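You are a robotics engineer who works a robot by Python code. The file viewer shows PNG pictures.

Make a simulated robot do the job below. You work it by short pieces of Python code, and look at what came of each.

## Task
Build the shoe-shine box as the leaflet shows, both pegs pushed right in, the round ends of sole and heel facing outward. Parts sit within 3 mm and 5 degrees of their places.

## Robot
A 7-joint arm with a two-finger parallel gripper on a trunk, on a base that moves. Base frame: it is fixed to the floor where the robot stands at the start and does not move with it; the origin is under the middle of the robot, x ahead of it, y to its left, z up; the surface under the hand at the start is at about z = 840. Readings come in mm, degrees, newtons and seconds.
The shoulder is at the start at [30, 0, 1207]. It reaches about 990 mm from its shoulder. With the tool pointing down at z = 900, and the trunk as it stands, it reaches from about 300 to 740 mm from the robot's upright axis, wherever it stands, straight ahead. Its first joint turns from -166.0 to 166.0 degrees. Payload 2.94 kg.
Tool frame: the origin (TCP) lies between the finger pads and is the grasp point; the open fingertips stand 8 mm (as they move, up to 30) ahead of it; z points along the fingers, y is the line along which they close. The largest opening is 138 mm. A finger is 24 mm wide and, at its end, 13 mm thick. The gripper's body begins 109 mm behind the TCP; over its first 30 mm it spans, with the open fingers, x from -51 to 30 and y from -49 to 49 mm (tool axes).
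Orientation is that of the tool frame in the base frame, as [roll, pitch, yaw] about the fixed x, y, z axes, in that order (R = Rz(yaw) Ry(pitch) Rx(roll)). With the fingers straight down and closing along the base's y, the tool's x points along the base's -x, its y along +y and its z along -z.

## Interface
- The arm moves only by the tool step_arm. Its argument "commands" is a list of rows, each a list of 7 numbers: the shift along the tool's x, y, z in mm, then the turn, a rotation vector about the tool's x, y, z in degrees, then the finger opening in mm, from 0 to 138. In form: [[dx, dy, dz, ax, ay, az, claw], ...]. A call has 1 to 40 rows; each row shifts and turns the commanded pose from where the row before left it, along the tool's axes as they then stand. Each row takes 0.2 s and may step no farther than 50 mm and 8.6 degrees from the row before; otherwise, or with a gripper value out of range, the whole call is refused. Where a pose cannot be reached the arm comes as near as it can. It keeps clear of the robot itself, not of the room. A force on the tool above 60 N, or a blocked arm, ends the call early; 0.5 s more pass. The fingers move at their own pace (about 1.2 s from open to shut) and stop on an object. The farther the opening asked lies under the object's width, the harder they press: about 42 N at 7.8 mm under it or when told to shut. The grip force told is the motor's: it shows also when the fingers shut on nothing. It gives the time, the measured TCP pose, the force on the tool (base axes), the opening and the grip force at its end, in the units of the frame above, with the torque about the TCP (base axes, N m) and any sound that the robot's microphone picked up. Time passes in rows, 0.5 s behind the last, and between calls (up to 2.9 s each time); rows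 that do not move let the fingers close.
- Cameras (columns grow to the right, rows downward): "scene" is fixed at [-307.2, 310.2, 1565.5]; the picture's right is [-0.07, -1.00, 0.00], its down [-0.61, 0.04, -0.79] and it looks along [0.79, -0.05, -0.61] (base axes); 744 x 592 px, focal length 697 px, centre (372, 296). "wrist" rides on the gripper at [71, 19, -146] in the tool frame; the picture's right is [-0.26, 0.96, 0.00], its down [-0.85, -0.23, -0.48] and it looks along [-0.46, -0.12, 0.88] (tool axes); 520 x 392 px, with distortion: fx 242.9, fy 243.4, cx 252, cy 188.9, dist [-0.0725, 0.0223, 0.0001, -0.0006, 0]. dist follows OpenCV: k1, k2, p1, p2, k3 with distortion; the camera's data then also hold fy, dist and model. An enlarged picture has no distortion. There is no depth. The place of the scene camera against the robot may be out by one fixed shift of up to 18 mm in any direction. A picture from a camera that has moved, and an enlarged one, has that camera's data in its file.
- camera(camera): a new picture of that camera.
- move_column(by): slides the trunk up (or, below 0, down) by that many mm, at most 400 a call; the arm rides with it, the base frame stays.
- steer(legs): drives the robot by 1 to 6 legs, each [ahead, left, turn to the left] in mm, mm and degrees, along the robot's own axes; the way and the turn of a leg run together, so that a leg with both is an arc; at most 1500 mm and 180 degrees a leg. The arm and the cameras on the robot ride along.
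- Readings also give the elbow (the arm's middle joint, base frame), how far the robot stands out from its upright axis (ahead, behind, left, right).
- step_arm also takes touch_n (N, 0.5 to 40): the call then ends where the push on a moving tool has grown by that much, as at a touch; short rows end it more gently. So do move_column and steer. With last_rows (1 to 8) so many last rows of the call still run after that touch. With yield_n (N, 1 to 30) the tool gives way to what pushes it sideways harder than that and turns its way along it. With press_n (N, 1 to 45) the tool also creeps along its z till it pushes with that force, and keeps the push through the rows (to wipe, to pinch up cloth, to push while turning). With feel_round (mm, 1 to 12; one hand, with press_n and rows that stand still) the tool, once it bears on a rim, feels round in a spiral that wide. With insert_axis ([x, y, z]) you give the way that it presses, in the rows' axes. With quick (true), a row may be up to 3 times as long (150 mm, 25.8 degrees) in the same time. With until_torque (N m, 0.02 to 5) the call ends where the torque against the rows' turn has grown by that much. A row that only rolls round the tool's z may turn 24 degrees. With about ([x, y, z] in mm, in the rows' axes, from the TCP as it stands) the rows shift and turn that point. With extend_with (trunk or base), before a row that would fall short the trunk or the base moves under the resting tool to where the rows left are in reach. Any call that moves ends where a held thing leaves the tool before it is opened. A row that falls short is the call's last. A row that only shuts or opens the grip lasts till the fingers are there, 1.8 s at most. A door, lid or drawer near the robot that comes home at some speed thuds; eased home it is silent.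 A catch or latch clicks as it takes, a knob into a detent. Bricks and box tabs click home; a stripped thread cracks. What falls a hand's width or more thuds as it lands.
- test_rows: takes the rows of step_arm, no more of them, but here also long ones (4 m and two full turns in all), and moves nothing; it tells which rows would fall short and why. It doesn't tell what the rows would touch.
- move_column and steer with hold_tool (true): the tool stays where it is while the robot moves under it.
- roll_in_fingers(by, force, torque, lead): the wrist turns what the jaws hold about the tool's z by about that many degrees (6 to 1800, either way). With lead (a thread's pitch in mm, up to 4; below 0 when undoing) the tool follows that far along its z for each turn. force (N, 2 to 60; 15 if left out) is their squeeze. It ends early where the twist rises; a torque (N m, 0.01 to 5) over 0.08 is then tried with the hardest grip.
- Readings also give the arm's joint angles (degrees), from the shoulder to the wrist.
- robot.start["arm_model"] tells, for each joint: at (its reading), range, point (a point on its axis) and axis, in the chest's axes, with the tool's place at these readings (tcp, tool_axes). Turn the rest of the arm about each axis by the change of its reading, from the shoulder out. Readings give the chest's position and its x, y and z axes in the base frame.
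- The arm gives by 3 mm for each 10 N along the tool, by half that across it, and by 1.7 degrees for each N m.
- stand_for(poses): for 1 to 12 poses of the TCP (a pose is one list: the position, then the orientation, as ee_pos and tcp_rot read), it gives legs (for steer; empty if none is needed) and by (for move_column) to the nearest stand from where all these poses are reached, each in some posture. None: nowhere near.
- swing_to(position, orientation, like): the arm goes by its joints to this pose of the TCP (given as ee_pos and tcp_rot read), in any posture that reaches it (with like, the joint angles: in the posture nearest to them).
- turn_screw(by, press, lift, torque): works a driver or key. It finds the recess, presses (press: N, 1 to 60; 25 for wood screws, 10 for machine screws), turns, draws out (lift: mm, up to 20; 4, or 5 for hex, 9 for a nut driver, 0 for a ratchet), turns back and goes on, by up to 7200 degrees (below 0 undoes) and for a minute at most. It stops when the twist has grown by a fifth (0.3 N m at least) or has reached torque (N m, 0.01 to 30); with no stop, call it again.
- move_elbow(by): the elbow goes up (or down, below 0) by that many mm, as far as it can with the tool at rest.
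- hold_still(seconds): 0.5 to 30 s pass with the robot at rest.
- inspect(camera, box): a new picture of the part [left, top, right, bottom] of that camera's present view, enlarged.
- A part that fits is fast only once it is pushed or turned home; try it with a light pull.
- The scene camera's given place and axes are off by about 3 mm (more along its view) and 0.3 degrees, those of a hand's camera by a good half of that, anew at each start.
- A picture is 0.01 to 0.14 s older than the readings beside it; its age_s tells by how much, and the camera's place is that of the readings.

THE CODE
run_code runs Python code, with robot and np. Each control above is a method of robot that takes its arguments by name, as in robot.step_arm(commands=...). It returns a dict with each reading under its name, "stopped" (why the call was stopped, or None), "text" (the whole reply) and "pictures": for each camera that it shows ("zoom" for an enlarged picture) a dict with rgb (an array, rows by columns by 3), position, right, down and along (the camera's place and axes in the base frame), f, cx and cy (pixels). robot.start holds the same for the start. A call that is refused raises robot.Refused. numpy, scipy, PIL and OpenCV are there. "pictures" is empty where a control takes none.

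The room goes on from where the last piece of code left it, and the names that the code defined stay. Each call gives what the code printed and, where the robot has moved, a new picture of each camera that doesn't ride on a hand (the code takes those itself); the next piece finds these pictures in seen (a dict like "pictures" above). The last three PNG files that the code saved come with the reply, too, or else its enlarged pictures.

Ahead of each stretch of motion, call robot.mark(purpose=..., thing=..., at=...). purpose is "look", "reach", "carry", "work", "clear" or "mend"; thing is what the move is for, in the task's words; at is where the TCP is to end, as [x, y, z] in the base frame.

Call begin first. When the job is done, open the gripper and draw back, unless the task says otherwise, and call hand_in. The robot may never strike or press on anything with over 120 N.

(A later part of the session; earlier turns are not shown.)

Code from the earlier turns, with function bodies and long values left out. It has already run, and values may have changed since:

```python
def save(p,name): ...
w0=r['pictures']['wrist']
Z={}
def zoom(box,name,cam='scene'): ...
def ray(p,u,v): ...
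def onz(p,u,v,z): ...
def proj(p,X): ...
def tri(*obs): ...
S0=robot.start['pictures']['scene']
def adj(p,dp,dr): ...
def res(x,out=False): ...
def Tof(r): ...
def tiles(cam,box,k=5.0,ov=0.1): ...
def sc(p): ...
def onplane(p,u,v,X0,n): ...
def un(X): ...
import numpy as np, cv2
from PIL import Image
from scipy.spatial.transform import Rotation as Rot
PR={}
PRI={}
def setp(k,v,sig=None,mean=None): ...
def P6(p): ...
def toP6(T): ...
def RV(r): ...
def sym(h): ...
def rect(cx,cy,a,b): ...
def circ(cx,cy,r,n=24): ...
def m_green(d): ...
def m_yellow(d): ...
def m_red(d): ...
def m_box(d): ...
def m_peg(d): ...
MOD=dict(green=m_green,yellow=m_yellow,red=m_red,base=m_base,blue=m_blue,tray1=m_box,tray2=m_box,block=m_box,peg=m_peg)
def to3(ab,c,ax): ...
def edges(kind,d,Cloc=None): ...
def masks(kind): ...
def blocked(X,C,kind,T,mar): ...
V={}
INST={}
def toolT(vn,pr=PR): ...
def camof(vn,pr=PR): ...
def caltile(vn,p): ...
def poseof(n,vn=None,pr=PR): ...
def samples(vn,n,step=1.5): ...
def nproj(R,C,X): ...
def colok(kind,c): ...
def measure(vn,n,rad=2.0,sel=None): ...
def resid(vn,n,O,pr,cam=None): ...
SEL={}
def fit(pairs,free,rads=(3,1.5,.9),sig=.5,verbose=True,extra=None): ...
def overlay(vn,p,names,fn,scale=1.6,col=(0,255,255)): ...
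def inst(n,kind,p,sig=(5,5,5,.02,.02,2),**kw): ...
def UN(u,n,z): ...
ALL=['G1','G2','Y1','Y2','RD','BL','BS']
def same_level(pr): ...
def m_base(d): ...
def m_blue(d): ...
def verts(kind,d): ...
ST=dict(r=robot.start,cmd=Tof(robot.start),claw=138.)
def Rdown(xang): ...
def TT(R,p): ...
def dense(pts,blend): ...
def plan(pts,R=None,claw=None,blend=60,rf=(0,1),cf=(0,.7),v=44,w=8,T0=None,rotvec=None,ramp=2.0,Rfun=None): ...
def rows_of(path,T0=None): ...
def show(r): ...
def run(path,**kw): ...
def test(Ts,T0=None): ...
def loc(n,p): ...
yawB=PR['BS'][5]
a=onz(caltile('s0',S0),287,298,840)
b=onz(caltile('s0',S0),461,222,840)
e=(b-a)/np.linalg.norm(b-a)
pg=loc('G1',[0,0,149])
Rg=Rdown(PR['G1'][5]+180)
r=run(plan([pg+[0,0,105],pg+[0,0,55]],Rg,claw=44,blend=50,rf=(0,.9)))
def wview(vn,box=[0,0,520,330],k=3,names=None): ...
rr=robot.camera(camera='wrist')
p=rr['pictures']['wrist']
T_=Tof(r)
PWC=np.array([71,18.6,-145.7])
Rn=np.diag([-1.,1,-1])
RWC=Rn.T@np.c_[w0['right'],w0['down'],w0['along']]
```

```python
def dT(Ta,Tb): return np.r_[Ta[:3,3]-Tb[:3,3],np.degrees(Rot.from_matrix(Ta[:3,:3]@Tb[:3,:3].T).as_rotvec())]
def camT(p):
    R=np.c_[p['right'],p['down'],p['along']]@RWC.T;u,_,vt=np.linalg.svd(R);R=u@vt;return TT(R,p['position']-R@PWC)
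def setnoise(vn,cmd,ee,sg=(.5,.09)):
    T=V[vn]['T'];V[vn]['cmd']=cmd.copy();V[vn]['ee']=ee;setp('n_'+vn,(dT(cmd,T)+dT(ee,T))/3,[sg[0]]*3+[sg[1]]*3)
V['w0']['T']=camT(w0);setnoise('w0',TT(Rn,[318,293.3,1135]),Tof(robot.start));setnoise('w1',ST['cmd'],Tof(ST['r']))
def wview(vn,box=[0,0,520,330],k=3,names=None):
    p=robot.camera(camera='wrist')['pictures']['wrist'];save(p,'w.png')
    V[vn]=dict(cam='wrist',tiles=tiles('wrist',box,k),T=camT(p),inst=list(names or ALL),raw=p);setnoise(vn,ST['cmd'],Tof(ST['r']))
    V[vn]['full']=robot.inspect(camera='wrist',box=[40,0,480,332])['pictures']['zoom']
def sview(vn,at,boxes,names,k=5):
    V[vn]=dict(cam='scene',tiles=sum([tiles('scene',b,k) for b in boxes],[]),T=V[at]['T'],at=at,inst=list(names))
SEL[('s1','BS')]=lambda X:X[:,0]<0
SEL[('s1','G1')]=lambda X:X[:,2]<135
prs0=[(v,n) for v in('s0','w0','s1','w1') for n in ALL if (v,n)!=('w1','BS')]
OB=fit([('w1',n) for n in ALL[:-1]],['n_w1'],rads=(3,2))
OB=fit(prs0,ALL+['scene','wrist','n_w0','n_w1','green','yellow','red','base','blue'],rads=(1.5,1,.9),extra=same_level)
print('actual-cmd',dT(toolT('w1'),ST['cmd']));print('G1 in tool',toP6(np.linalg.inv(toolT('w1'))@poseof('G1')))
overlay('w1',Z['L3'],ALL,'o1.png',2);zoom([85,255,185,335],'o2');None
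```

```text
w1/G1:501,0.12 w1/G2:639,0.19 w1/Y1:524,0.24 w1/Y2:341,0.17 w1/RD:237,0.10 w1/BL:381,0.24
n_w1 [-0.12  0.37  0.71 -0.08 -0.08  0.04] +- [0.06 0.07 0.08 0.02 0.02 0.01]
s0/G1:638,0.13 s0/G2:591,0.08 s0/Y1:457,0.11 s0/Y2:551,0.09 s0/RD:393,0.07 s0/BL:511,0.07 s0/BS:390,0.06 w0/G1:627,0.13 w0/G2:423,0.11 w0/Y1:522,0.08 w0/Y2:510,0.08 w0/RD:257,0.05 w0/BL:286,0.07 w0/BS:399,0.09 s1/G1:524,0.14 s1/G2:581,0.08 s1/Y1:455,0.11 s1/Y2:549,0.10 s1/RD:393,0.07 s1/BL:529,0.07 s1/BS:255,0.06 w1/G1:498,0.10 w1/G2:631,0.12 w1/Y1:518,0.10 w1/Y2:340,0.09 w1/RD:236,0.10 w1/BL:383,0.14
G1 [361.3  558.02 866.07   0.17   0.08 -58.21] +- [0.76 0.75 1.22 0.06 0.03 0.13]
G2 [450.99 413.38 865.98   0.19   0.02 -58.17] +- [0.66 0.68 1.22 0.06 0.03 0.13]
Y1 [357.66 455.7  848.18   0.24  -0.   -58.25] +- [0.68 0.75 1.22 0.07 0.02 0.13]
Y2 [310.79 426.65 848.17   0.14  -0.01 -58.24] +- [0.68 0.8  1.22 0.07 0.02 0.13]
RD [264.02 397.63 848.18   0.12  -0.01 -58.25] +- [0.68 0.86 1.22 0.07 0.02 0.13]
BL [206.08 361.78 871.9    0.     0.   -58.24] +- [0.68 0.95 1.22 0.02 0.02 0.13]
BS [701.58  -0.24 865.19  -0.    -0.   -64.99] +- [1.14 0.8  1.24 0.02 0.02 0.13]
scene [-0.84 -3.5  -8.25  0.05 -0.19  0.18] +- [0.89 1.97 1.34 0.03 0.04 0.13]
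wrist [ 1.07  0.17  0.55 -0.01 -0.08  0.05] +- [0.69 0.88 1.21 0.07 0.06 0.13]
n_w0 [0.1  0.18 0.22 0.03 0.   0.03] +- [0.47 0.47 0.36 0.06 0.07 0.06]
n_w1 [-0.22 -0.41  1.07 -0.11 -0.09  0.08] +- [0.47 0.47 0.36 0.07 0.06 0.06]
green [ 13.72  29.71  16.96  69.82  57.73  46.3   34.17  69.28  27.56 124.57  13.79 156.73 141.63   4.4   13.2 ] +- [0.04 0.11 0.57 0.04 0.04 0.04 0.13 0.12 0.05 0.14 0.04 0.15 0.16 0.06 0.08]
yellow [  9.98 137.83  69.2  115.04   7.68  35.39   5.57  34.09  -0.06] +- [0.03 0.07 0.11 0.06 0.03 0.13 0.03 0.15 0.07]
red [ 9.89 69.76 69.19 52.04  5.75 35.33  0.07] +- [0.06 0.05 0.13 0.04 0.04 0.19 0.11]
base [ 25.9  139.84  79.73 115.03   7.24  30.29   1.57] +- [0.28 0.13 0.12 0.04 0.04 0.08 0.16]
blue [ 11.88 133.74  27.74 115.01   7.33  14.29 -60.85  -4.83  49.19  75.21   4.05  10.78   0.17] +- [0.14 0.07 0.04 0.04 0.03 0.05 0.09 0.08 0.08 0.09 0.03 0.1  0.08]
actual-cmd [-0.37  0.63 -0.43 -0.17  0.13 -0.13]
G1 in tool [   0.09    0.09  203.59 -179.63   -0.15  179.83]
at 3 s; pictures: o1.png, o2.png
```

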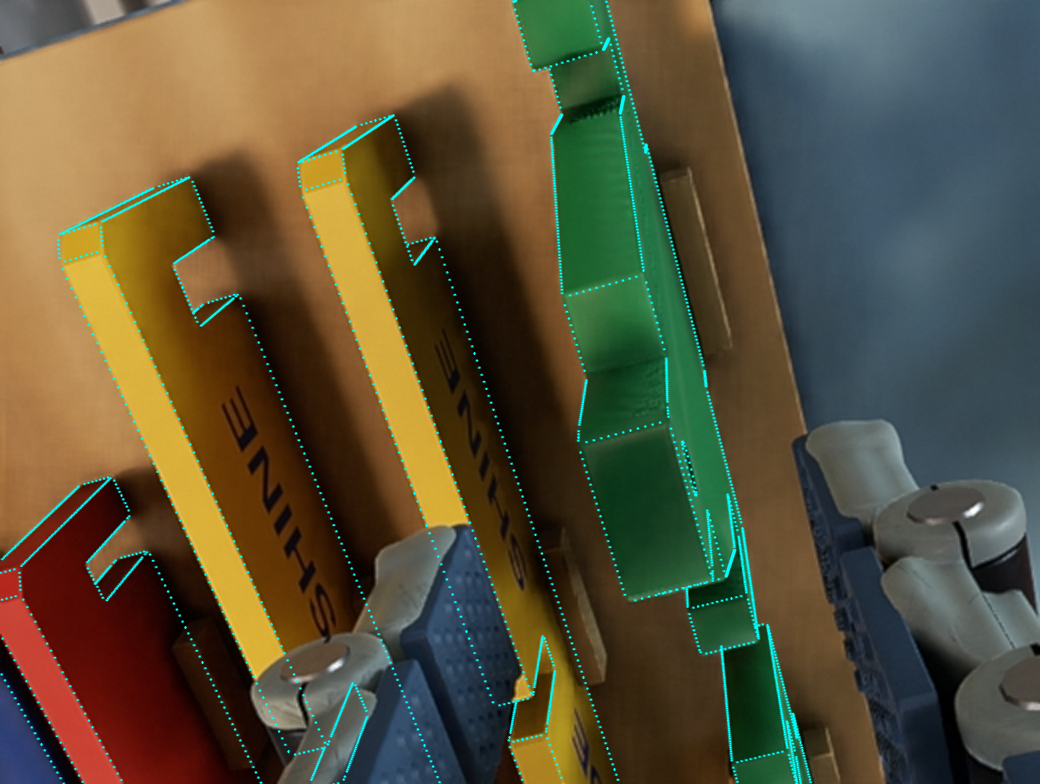

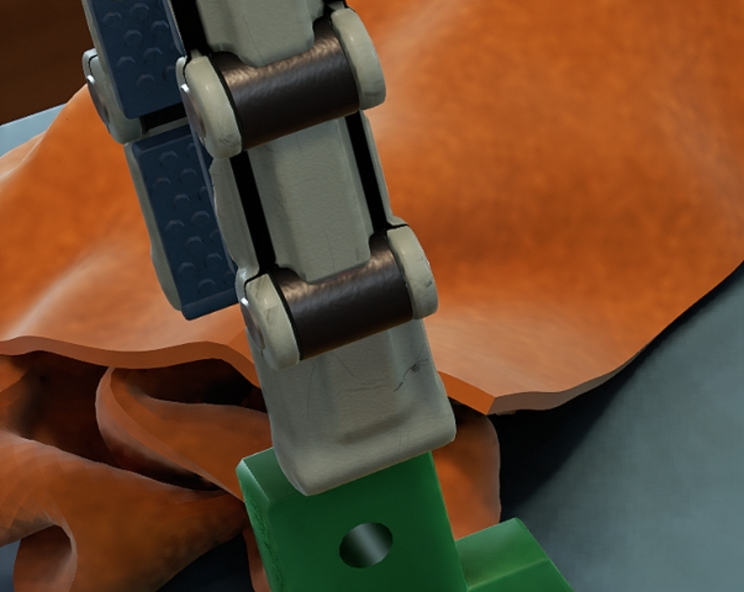

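```python
Ti=np.linalg.inv(toolT('w1'))
for a,b in [((186,320),(396.5,220)),((135,146),(417,277))]:
    X,e=tri((caltile('s1',Z['o2']),*a),(caltile('w1',Z['L3']),*b));print((Ti@np.r_[X,1])[:3],e)
T=toolT('w1')
for uv in [(396.5,220),(235,263),(207,331)]:
    X=onplane(caltile('w1',Z['L3']),*uv,T[:3,3]+T[:3,0]*11,T[:3,0]);print((Ti@np.r_[X,1])[:3])
for uv in [(305,495),(455,440),(285,365),(438,312)]:
    X=onplane(caltile('s1',Z['o2']),*uv,T[:3,3]-T[:3,1]*34,T[:3,1]);print((Ti@np.r_[X,1])[:3])
```

```text
[11.6  22.27 28.67] [0.0, 0.0]
[10.67 23.06 -6.16] [0.8, 0.8]
[11.   22.31 30.29]
[ 11.   -22.99  29.27]
[ 11.   -24.84 -10.09]
[ 11.68 -34.    27.7 ]
[-12.49 -34.    28.11]
[  9.26 -34.     3.  ]
[-14.88 -34.     3.62]
at 3 s; pictures: none, as the robot has not moved
```

```python
pg=loc('G1',[0,0,152]);Rg=Rdown(PR['G1'][5]+180)
path=plan([pg],Rg,v=22);path.append((path[-1][0],0.))
r=run(path)
wview('w2',[150,20,340,290],4)
sview('s2','w2',[[80,300,220,440]],ALL)
inst('H','green',toP6(np.linalg.inv(toolT('w2'))@poseof('G1')),(3,3,3,2,2,2),parent='tool')
for v in('w2','s2'): V[v]['inst']=['H']+ALL[1:]
SEL['H']=lambda X:(X[:,2]<118)|(np.abs(X[:,0])>20)
OB=fit([('w2',n) for n in ['H','G2','Y1','Y2']]+[('s2','H')],['H','n_w2'],rads=(2,1.2,.9))
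print(toP6(poseof('H','w2')),PR['G1']);print('actual-cmd',dT(toolT('w2'),ST['cmd']))
overlay('w2',V['w2']['full'],['H','Y1','G2'],'o1.png',2);None
```

```text
{'stopped': None, 'time_s': 5.0, 'ee_pos': [360.9, 557.6, 1018.1], 'tcp_rot': [-179.8, 0.1, 121.7], 'contact_force': [-0.4, -0.6, 0.1], 'torque': [-0.02, 0.03, 0.01], 'finger_gap': 14.4, 'grip_force': 41.6, 'joint angles': [-60.5, 54.2, -2.6, 58.0, 2.4, 68.0, 116.5], "joints allow a turn about the tool's z of": [70.0, -310.0], 'trunk travel left (down, up)': [-427.0, 27.0], 'robot x, y, heading': [1.1, -3.0, 0.3], 'chest position': [0.2, -0.8, 1207.4]}
  off aim [-0.12 -0.    0.03] [-0.19  0.12 -0.09]
w2/H:207,0.11 w2/G2:208,0.09 w2/Y1:390,0.08 w2/Y2:252,0.07 s2/H:475,0.14
H [   0.05    0.29  151.61 -179.75   -0.18  179.91] +- [0.07 0.07 0.22 0.05 0.07 0.07]
n_w2 [-0.26  0.27  2.14  0.01 -0.07  0.11] +- [0.1  0.11 0.16 0.05 0.04 0.02]
[361.25 558.07 866.06   0.17   0.17 -58.17] [361.3  558.02 866.07   0.17   0.08 -58.21]
actual-cmd [ 0.17  0.41 -0.4  -0.05  0.06 -0.06]
at 5 s; pictures: scene, w.png, o1.png
```

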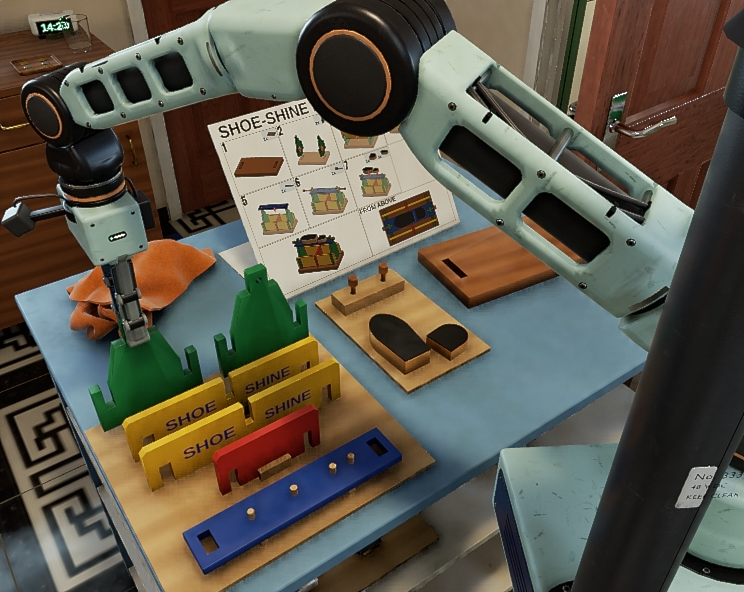

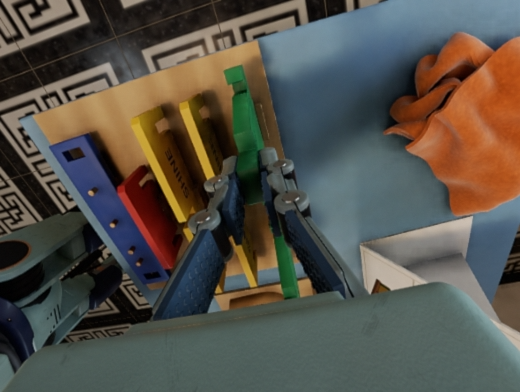

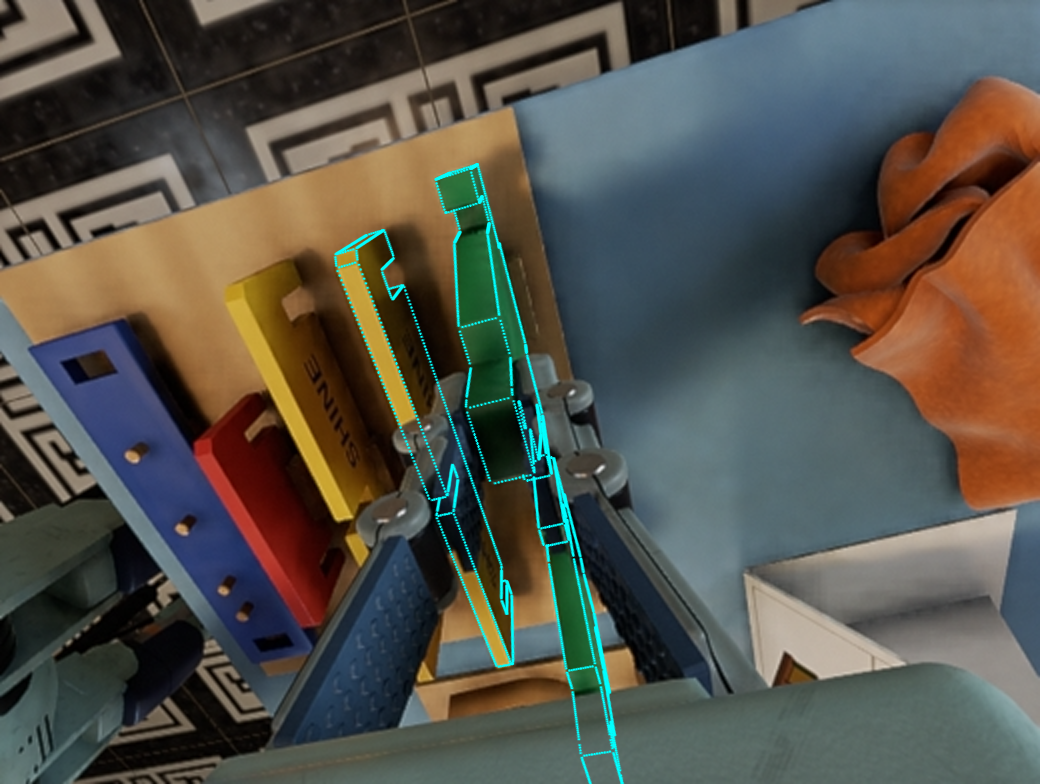

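```python
from scipy.spatial import cKDTree
def cloud(kind,step=2.5):
    out=[]
    for (sd,lo,hi,c0,c1,ax),(loops,_,_,_) in zip(masks(kind),MOD[kind](PR[kind])):
        k=int(step*5);yy,xx=np.where(sd[::k,::k]<0);ab=np.c_[xx,yy]*k/5+lo
        out+=[to3(ab,c0,ax),to3(ab,c1,ax)]
        for l in loops:
            b=np.vstack([np.linspace(l[i-1],l[i],max(2,int(np.linalg.norm(l[i]-l[i-1])/step)+1)) for i in range(len(l))])
            out+=[to3(b,c,ax) for c in np.linspace(c0,c1,max(2,int((c1-c0)/step)+1))]
    return np.vstack(out)
def boxc(lo,hi,step=4):
    g=np.stack(np.meshgrid(*[np.linspace(a,b,max(2,int(abs(b-a)/step)+1)) for a,b in zip(lo,hi)]),-1).reshape(-1,3)
    return g[(np.isclose(g,lo)|np.isclose(g,hi)).any(1)]
def gripc(gap):
    o=[boxc([-51,-49,-200],[30,49,-109],8),boxc([50,0,-180],[100,42,-130],6),boxc([-50,-50,-320],[50,50,-200],10)]
    for s in(1,-1): o+=[boxc([-12,s*gap/2,0],[12,s*(gap/2+13),30],2.5),boxc([-15,s*gap/2,-60],[15,s*(gap/2+21),2],4),boxc([-15,s*10,-109],[15,s*max(45,gap/2+21),-60],5)]
    return np.vstack(o)
def ap(T,X): return X@T[:3,:3].T+T[:3,3]
def clear(path,static,held=None,gap=None,T0=None):
    tr=cKDTree(np.vstack([ap(poseof(n),cloud(INST[n]['kind'])) for n in static]));o=[];Tp=ST['cmd'] if T0 is None else T0
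    hc=ap(P6(PR[held]) if 'pre' not in INST[held] else INST[held]['pre']@P6(PR[held]),cloud(INST[held]['kind'],4)) if held else None
    for T,c in path:
        G=ap(T,gripc(c if gap is None else gap));a=min(tr.query(G,distance_upper_bound=60)[0].min(),G[:,2].min()-841,99)
        b=min(tr.query(ap(T,hc),distance_upper_bound=60)[0].min(),99) if held else 99
        o.append('%d/%d'%(a,b) if held else '%d'%a)
    print('clear',' '.join(o))
Hg=P6([0,0.1,151.6,180,0,180])
TA=poseof('BS')@P6([-115,0,0,0,0,90])@np.linalg.inv(Hg);print(toP6(TA))
p0=ST['cmd'][:3,3]
path=plan([p0+[0,0,108],UN(-150,480,1126),UN(30,490,1120),TA[:3,3]+[0,0,85],TA[:3,3]+[0,0,27]],TA[:3,:3],blend=[40,80,90,45],rf=(.16,.92),ramp=2.5)
clear(path,ALL[1:],'H',14);print(robot.test_rows(commands=rows_of(path))['text'])
```

```text
[ 652.99  103.89 1016.79 -180.     -0.   -154.99]
clear 99/30 99/30 99/30 99/39 99/31 99/40 99/39 99/38 99/37 99/36 99/50 99/99 99/99 99/99 99/99 99/99 99/99 99/43 99/18 99/9
every row is in reach
at 5 s; pictures: scene
```

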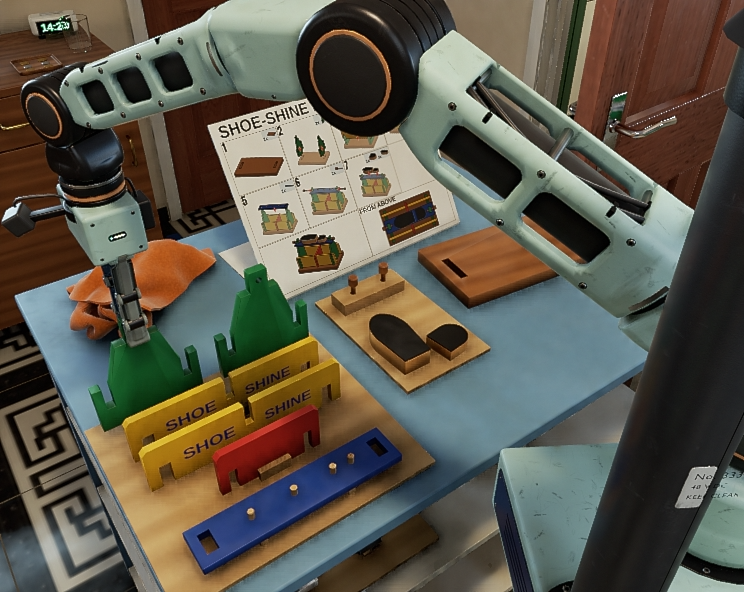

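```python
robot.mark(purpose='carry',thing='first green end panel',at=TA[:3,3].round(1).tolist())
r=run(path)
wview('w3',[20,30,440,320],4,['H']+ALL[1:])
sview('s3','w3',[[410,150,605,312]],['H']+ALL[1:],6)
OB=fit([('w3','BS')],['n_w3'],rads=(3,2))
OB=fit([('w3','H'),('s3','H'),('w3','BS'),('s3','BS')],['H','n_w3','BS'],rads=(2,1.2,.9))
print('actual-cmd',dT(toolT('w3'),ST['cmd']));print('H in BS',toP6(np.linalg.inv(poseof('BS'))@poseof('H','w3')))
overlay('w3',V['w3']['full'],['H','BS'],'o1.png',2);overlay('s3',zoom([400,190,530,293],'o2'),['H','BS'],'o2.png');None
```

```text
{'stopped': None, 'time_s': 9.5, 'ee_pos': [653.1, 103.8, 1044.1], 'tcp_rot': [-179.9, 0.0, -155.3], 'contact_force': [0.0, -0.2, -2.0], 'torque': [-0.01, 0.0, 0.03], 'finger_gap': 14.4, 'grip_force': 42.1, 'joint angles': [-8.3, 49.0, 2.2, 63.2, -1.8, 67.7, -14.3], "joints allow a turn about the tool's z of": [210.0, -180.0], 'trunk travel left (down, up)': [-427.0, 27.0], 'robot x, y, heading': [1.1, -3.0, 0.3], 'chest position': [0.2, -0.7, 1207.4]}
  off aim [ 0.11 -0.09  0.31] [-0.09 -0.04 -0.31]
w3/BS:278,0.05
n_w3 [ 2.3  -1.04 -0.42 -0.02 -0.12  0.18] +- [0.24 0.22 0.27 0.07 0.07 0.03]
w3/H:203,0.11 s3/H:525,0.14 w3/BS:274,0.04 s3/BS:327,0.14
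H [   0.21    0.27  151.12 -179.74    0.02  180.08] +- [0.13 0.06 0.27 0.04 0.09 0.06]
n_w3 [ 1.42 -0.69  0.26 -0.03 -0.07  0.17] +- [0.36 0.15 0.3  0.05 0.07 0.04]
BS [700.48   0.1  865.97  -0.     0.02 -65.  ] +- [0.33 0.11 0.23 0.02 0.02 0.04]
actual-cmd [ 0.35 -0.17  0.02 -0.06 -0.11 -0.27]
H in BS [-113.84    1.05   26.69    0.14   -0.1    89.67]
at 9 s; pictures: scene, w.png, o1.png, o2.png
```

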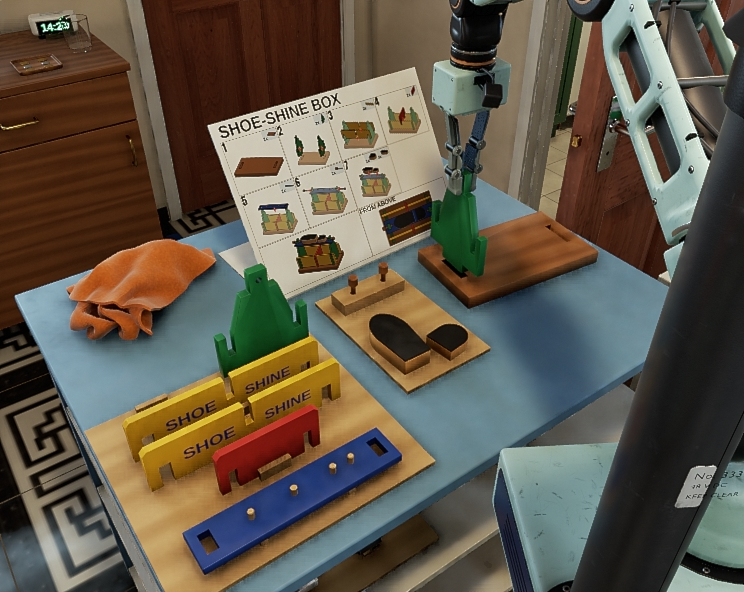

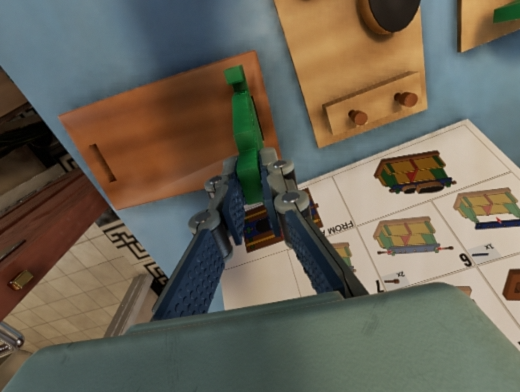

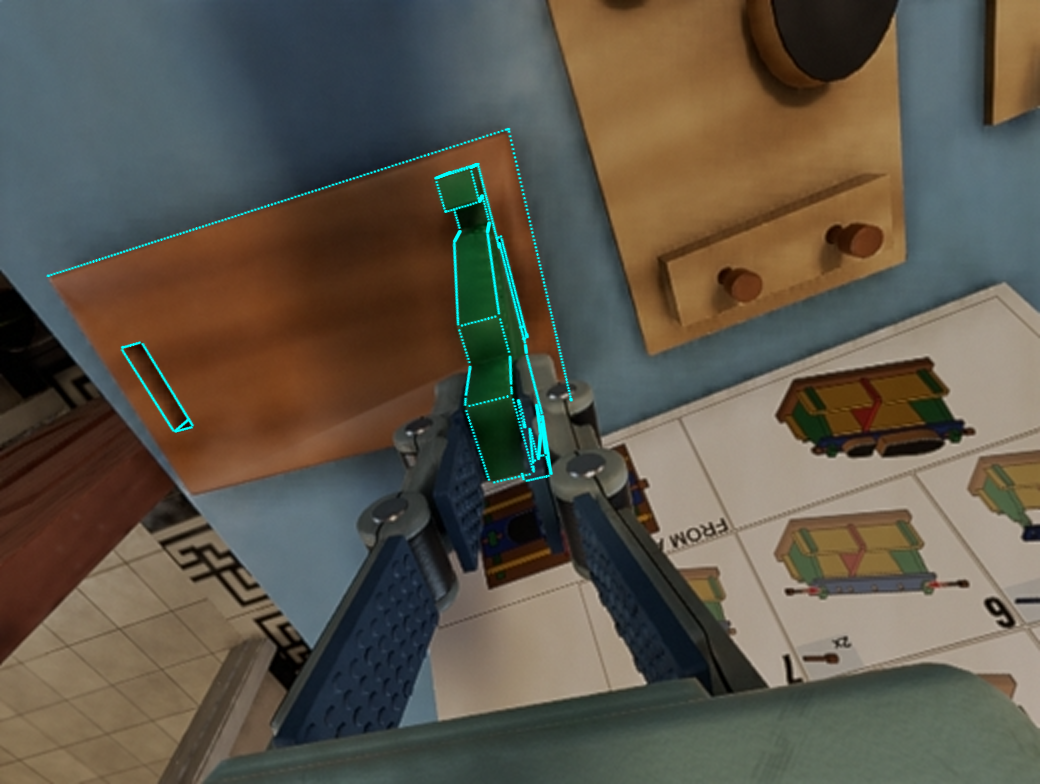

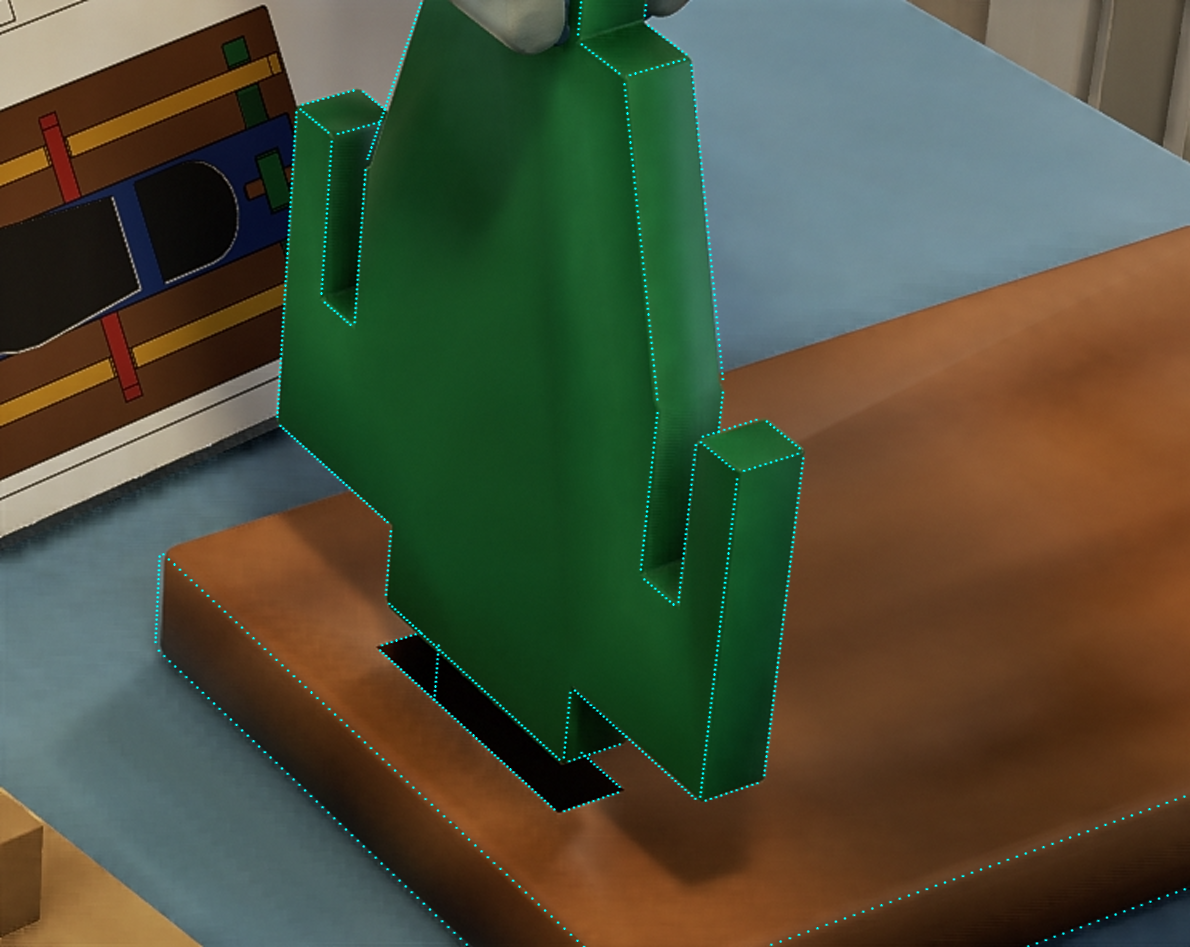

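```python
def verts(kind,d):
    return np.vstack([to3(l,c,ax) for loops,c0,c1,ax in MOD[kind](d) for l in loops for c in(c0,c1)])
_measure0=measure;_resid0=resid
def measure(vn,n,rad=2.0,sel=None):
    O=_measure0(vn,n,rad,sel)
    if O is None: return None
    O=np.c_[O,np.zeros(len(O))];kind=INST[n]['kind']
    if kind in('base','blue'):
        T=poseof(n,vn);R,C=camof(vn);Vl=verts(kind,PR[kind]);a=Vl[O[:,0].astype(int)];b=Vl[O[:,1].astype(int)]
        m=np.c_[O[:,5:7],-(O[:,3:5]*O[:,5:7]).sum(1)];k=np.linalg.norm(m,axis=1);m=(m/k[:,None])@R.T@T[:3,:3]
        keep=np.ones(len(O),bool)
        for i in np.where(O[:,0]<8)[0]:
            ax=np.abs(b[i]-a[i]).argmax();sg=np.sign(a[i]+[0,0,PR[kind][0]/2]);c=np.delete(m[i]*sg,ax)
            if c[0]*c[1]<0: keep[i]=False
            else: O[i,9]=np.sign(c[0])*np.abs(c).min()*k[i]
        O=O[keep]
    return O if len(O) else None
def resid(vn,n,O,pr,cam=None): return _resid0(vn,n,O,pr)-O[:,9]*pr[INST[n]['kind']][-1]
setp('base',[24,140,80,115,7.4,30.4,1],[1,.3,.3,.05,.3,.3,1]);PR['blue'][-1]=.6
INST['H1']=INST['H'];PR['H1']=PR['H'].copy();PRI['H1']=PRI['H'];SEL['H1']=SEL['H']
for v in('w2','s2','w3','s3'): V[v]['inst']=['H1']+ALL[1:]
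GP=prs0+[('w2',n) for n in['H1','G2','Y1','Y2']]+[('s2','H1'),('w3','H1'),('s3','H1'),('w3','BS'),('s3','BS')]
GF=ALL+['H1','scene','wrist','n_w0','n_w1','n_w2','n_w3','green','yellow','red','base','blue']
OB=fit(GP,GF,rads=(1.5,1,.9),extra=same_level)
for v in('w0','w1','w2','w3'): print('actual-cmd',dT(toolT(v),V[v]['cmd']),'actual-ee',dT(toolT(v),V[v]['ee']))
print('H in BS',toP6(np.linalg.inv(poseof('BS'))@poseof('H1','w3')))
overlay('s3',zoom([425,240,495,296],'o2'),['H1','BS'],'o2.png');None
```

```text
s0/G1:643,0.12 s0/G2:583,0.08 s0/Y1:460,0.12 s0/Y2:553,0.10 s0/RD:391,0.07 s0/BL:471,0.03 s0/BS:293,0.02 w0/G1:621,0.12 w0/G2:426,0.12 w0/Y1:524,0.08 w0/Y2:509,0.07 w0/RD:257,0.06 w0/BL:290,0.07 w0/BS:358,0.06 s1/G1:530,0.13 s1/G2:572,0.09 s1/Y1:460,0.12 s1/Y2:551,0.11 s1/RD:391,0.07 s1/BL:488,0.03 s1/BS:165,0.02 w1/G1:495,0.10 w1/G2:628,0.12 w1/Y1:521,0.09 w1/Y2:347,0.09 w1/RD:236,0.10 w1/BL:382,0.07 w2/H1:208,0.13 w2/G2:207,0.09 w2/Y1:392,0.08 w2/Y2:252,0.06 s2/H1:502,0.14 w3/H1:205,0.10 s3/H1:524,0.10 w3/BS:329,0.03 s3/BS:146,0.03
G1 [360.46 557.57 866.2    0.11   0.07 -58.2 ] +- [0.47 0.65 1.13 0.05 0.03 0.1 ]
G2 [450.11 413.   866.11   0.13   0.03 -58.16] +- [0.44 0.55 1.13 0.05 0.03 0.1 ]
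Y1 [356.81 455.3  848.31   0.17  -0.   -58.24] +- [0.45 0.66 1.13 0.06 0.02 0.09]
Y2 [309.96 426.28 848.31   0.09  -0.01 -58.23] +- [0.46 0.72 1.13 0.06 0.02 0.09]
RD [263.22 397.29 848.31   0.11  -0.01 -58.24] +- [0.47 0.78 1.13 0.07 0.02 0.1 ]
BL [205.38 361.34 871.85   0.    -0.   -58.23] +- [0.5  0.86 1.13 0.02 0.02 0.1 ]
BS [700.51  -0.4  865.41  -0.    -0.01 -65.  ] +- [0.88 0.46 1.14 0.02 0.02 0.1 ]
H1 [   0.2    -0.47  151.3  -179.78   -0.05  180.02] +- [0.57 0.59 1.13 0.06 0.06 0.1 ]
scene [-1.38 -3.63 -8.59  0.05 -0.2   0.17] +- [0.74 1.67 1.23 0.03 0.04 0.09]
wrist [ 1.31 -0.37  0.64  0.02 -0.09  0.04] +- [0.57 0.67 1.12 0.05 0.05 0.1 ]
n_w0 [-0.31  0.56  0.28  0.04  0.04  0.03] +- [0.34 0.36 0.28 0.05 0.05 0.05]
n_w1 [-0.19 -0.62  0.97 -0.11 -0.05  0.08] +- [0.34 0.34 0.28 0.05 0.05 0.05]
n_w2 [-0.33  0.03  2.02  0.01 -0.04  0.11] +- [0.34 0.35 0.28 0.06 0.05 0.05]
n_w3 [ 1.2  -0.64 -0.03  0.04 -0.06  0.16] +- [0.42 0.43 0.3  0.05 0.06 0.05]
green [ 13.71  29.63  17.87  69.81  57.7   46.29  34.12  69.14  27.55 124.34  13.78 156.49 141.4    4.4   13.21] +- [0.03 0.1  0.14 0.04 0.04 0.04 0.11 0.09 0.04 0.11 0.04 0.13 0.14 0.06 0.08]
yellow [  9.94 137.77  69.1  114.99   7.7   35.33   5.58  34.05  -0.05] +- [0.03 0.06 0.11 0.06 0.03 0.13 0.03 0.14 0.07]
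red [ 9.88 69.72 69.14 52.01  5.74 35.3   0.06] +- [0.06 0.05 0.13 0.04 0.04 0.19 0.11]
base [ 25.87 139.93  79.84 115.01   7.25  30.29   1.77] +- [0.14 0.1  0.07 0.04 0.04 0.06 0.13]
blue [ 12.12 133.81  27.92 114.99   7.33  14.34 -60.98  -4.95  49.04  75.05   4.02  10.98   0.96] +- [0.12 0.07 0.05 0.04 0.03 0.05 0.08 0.08 0.08 0.08 0.03 0.1  0.09]
actual-cmd [-0.31  0.26 -0.12  0.04  0.04  0.03] actual-ee [-0.51 -0.04  0.28  0.14  0.14 -0.07]
actual-cmd [-0.35  0.42 -0.52 -0.17  0.17 -0.14] actual-ee [ 0.75  0.09 -1.13  0.02  0.05  0.02]
actual-cmd [ 0.1   0.16 -0.52 -0.05  0.09 -0.06] actual-ee [ 0.22  0.16 -0.55  0.14 -0.03  0.04]
actual-cmd [ 0.13 -0.11 -0.26  0.   -0.11 -0.27] actual-ee [ 0.02 -0.02 -0.58  0.09 -0.07  0.04]
H in BS [-113.85    1.14   26.82    0.18   -0.06   89.71]
at 9 s; pictures: o2.png
```

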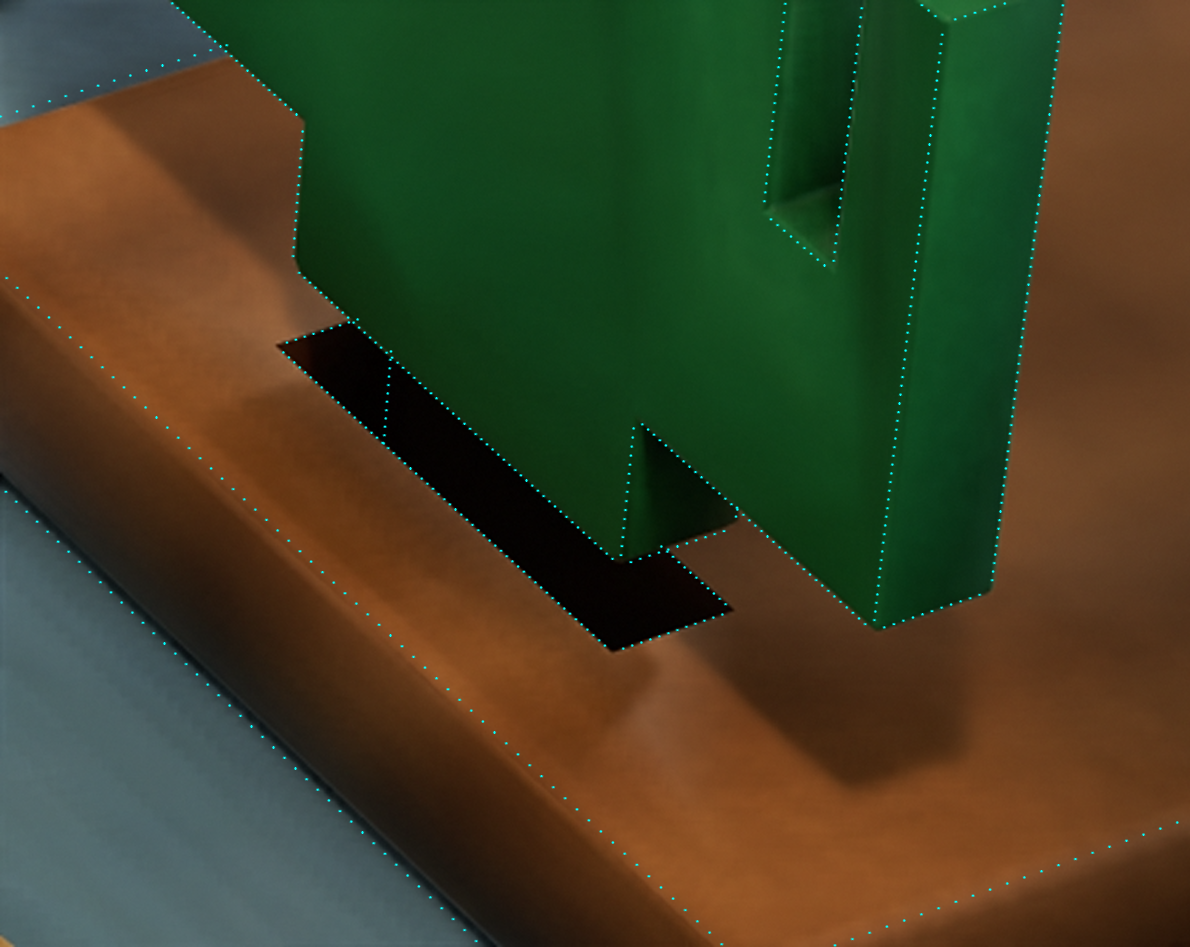

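```python
def aim(held,vn,ref,p6):
    return poseof(ref)@P6(p6)@np.linalg.inv(poseof(held,vn))@V[vn]['cmd']
path=[(aim('H1','w3','BS',[-115,0,h,0,0,90]),0.) for h in(23.5,21,18.5,16,13,9,5,2,0,-1.5,-2.5)]
r=run(path,touch_n=8);print(r['text'])
```

```text
{'stopped': None, 'time_s': 11.8, 'ee_pos': [651.3, 103.8, 1017.6], 'tcp_rot': [-179.9, -0.1, -154.7], 'contact_force': [-0.6, -0.5, 5.0], 'torque': [-0.06, 0.18, 0.0], 'finger_gap': 14.4, 'grip_force': 42.5, 'joint angles': [-8.4, 50.6, 2.2, 64.9, -2.0, 64.5, -14.6], "joints allow a turn about the tool's z of": [210.0, -180.0], 'trunk travel left (down, up)': [-427.0, 27.0], 'robot x, y, heading': [1.1, -3.0, 0.3], 'chest position': [-0.1, -0.9, 1207.5]}
  off aim [-0.1  -1.14  3.14] [0.06 0.07 0.  ]
time_s: 11.8
ee_pos: [651.3, 103.8, 1017.6]
tcp_rot: [-179.9, -0.1, -154.7]
contact_force: [-0.6, -0.5, 5.0]
torque: [-0.06, 0.18, 0.0]
finger_gap: 14.4
grip_force: 42.5
joint angles: [-8.4, 50.6, 2.2, 64.9, -2.0, 64.5, -14.6]
elbow: [324.4, 44.7, 1409.2]
joints allow a turn about the tool's z of: [210.0, -180.0]
trunk travel left (down, up): [-427.0, 27.0]
robot x, y, heading: [1.1, -3.0, 0.3]
stands out: [704.0, 283.0, 283.0, 283.0]
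chest position: [-0.1, -0.9, 1207.5]
chest axes: [[1.0, 0.0, 0.0003], [0.0, 1.0, 0.0001], [-0.0003, -0.0001, 1.0]]
at 12 s; pictures: scene
```

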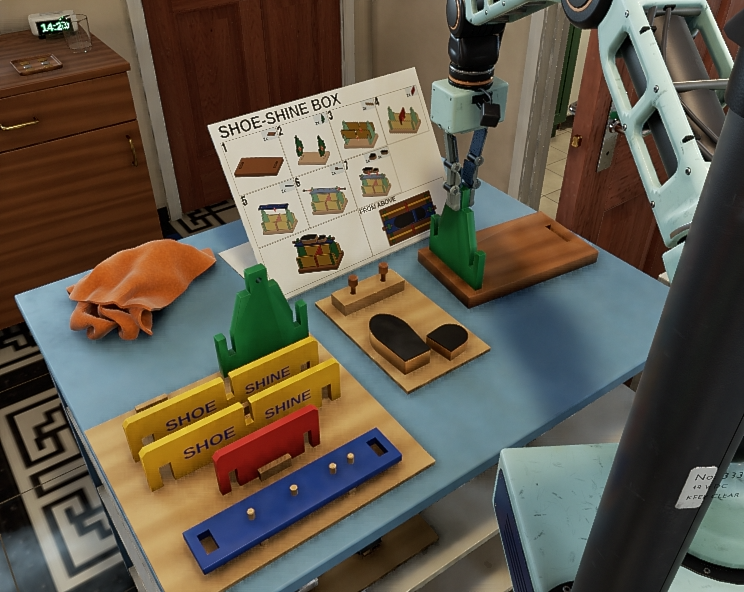

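```python
def newheld(n,src,sig=(1,1,1,1,1,1)):
    INST[n]=dict(INST[src]);setp(n,PR[src].copy(),sig)
    if src in SEL: SEL[n]=SEL[src]
def rel(a,b,vn=None): return toP6(np.linalg.inv(poseof(a,vn))@poseof(b,vn))
inst('B','base',PR['BS'].copy(),(2,2,.01,.001,.001,1));newheld('H','H1')
wview('w4',[20,30,440,320],4,['H','B'])
sview('s4','w4',[[410,170,605,312]],['H','B'],6)
OB=fit([(v,n) for v in('w4','s4') for n in('H','B')],['H','n_w4','B'],rads=(2.5,1.5,.9))
print('H in B',rel('B','H','w4'),dT(toolT('w4'),ST['cmd']))
zoom([420,225,510,297],'o2');None
```

```text
w4/H:202,0.17 w4/B:312,0.04 s4/H:460,0.12 s4/B:125,0.02
H [   0.29   -0.69  151.13 -179.89    0.09  180.07] +- [0.14 0.07 0.26 0.05 0.09 0.06]
n_w4 [-0.59 -0.64  0.5  -0.    0.1   0.1 ] +- [0.22 0.12 0.2  0.05 0.07 0.04]
B [700.55  -0.33 865.41  -0.    -0.01 -65.01] +- [0.14 0.07 0.01 0.   0.   0.05]
H in B [-115.12   -0.11    0.36   -0.02   -0.1    90.18] [ 0.21  0.07  2.42  0.08 -0.04 -0.06]
at 12 s; pictures: w.png, o2.png
```

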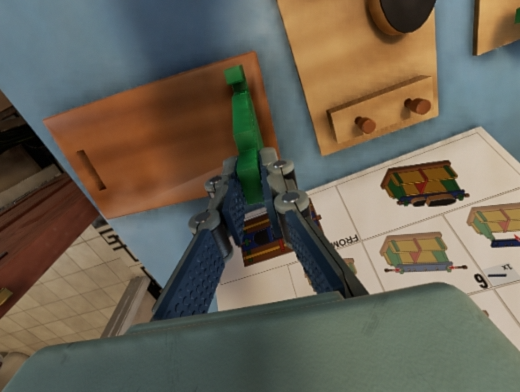

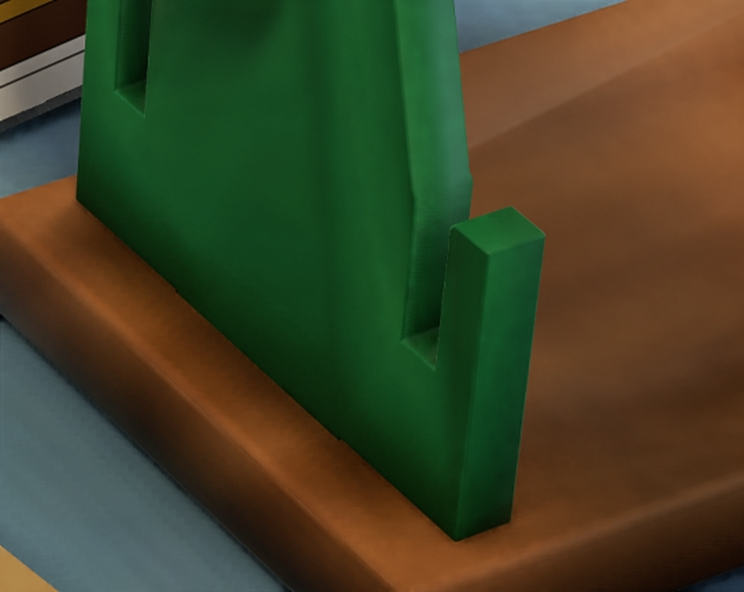

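```python
zoom([0,0,260,196],'r1','wrist');zoom([0,150,260,346],'r2','wrist')
Image.fromarray(np.vstack([Z['r1']['rgb'],Z['r2']['rgb']])).resize((832,1254),Image.BICUBIC).save('o1.png')
def projd(p,X):
    X=np.atleast_2d(X)-p['position'];a=X@p['along'];x=X@p['right']/a;y=X@p['down']/a;r2=x*x+y*y;k=1-.0725*r2+.0223*r2*r2
    return np.c_[p['cx']+p['f']*x*k,p['cy']+p['fy']*y*k][a>0]
im=cv2.resize(w0['rgb'],None,fx=3,fy=3,interpolation=cv2.INTER_CUBIC);im=(255*(im/255.)**.7).astype(np.uint8)
for c,zz,col in [(UN(0,0,0),0,(255,255,0)),(UN(200,0,0),0,(0,255,255)),(UN(200,0,0),300,(255,0,255))]:
    for u,v in projd(w0,c+np.c_[circ(0,0,283,90),np.full(90,zz)])*3: cv2.circle(im,(int(u),int(v)),2,col,-1)
Image.fromarray(im[:,:900]).save('o2.png')
zoom([480,0,744,330],'o3');None
```

```text
at 12 s; pictures: o1.png, o2.png, o3.png
```

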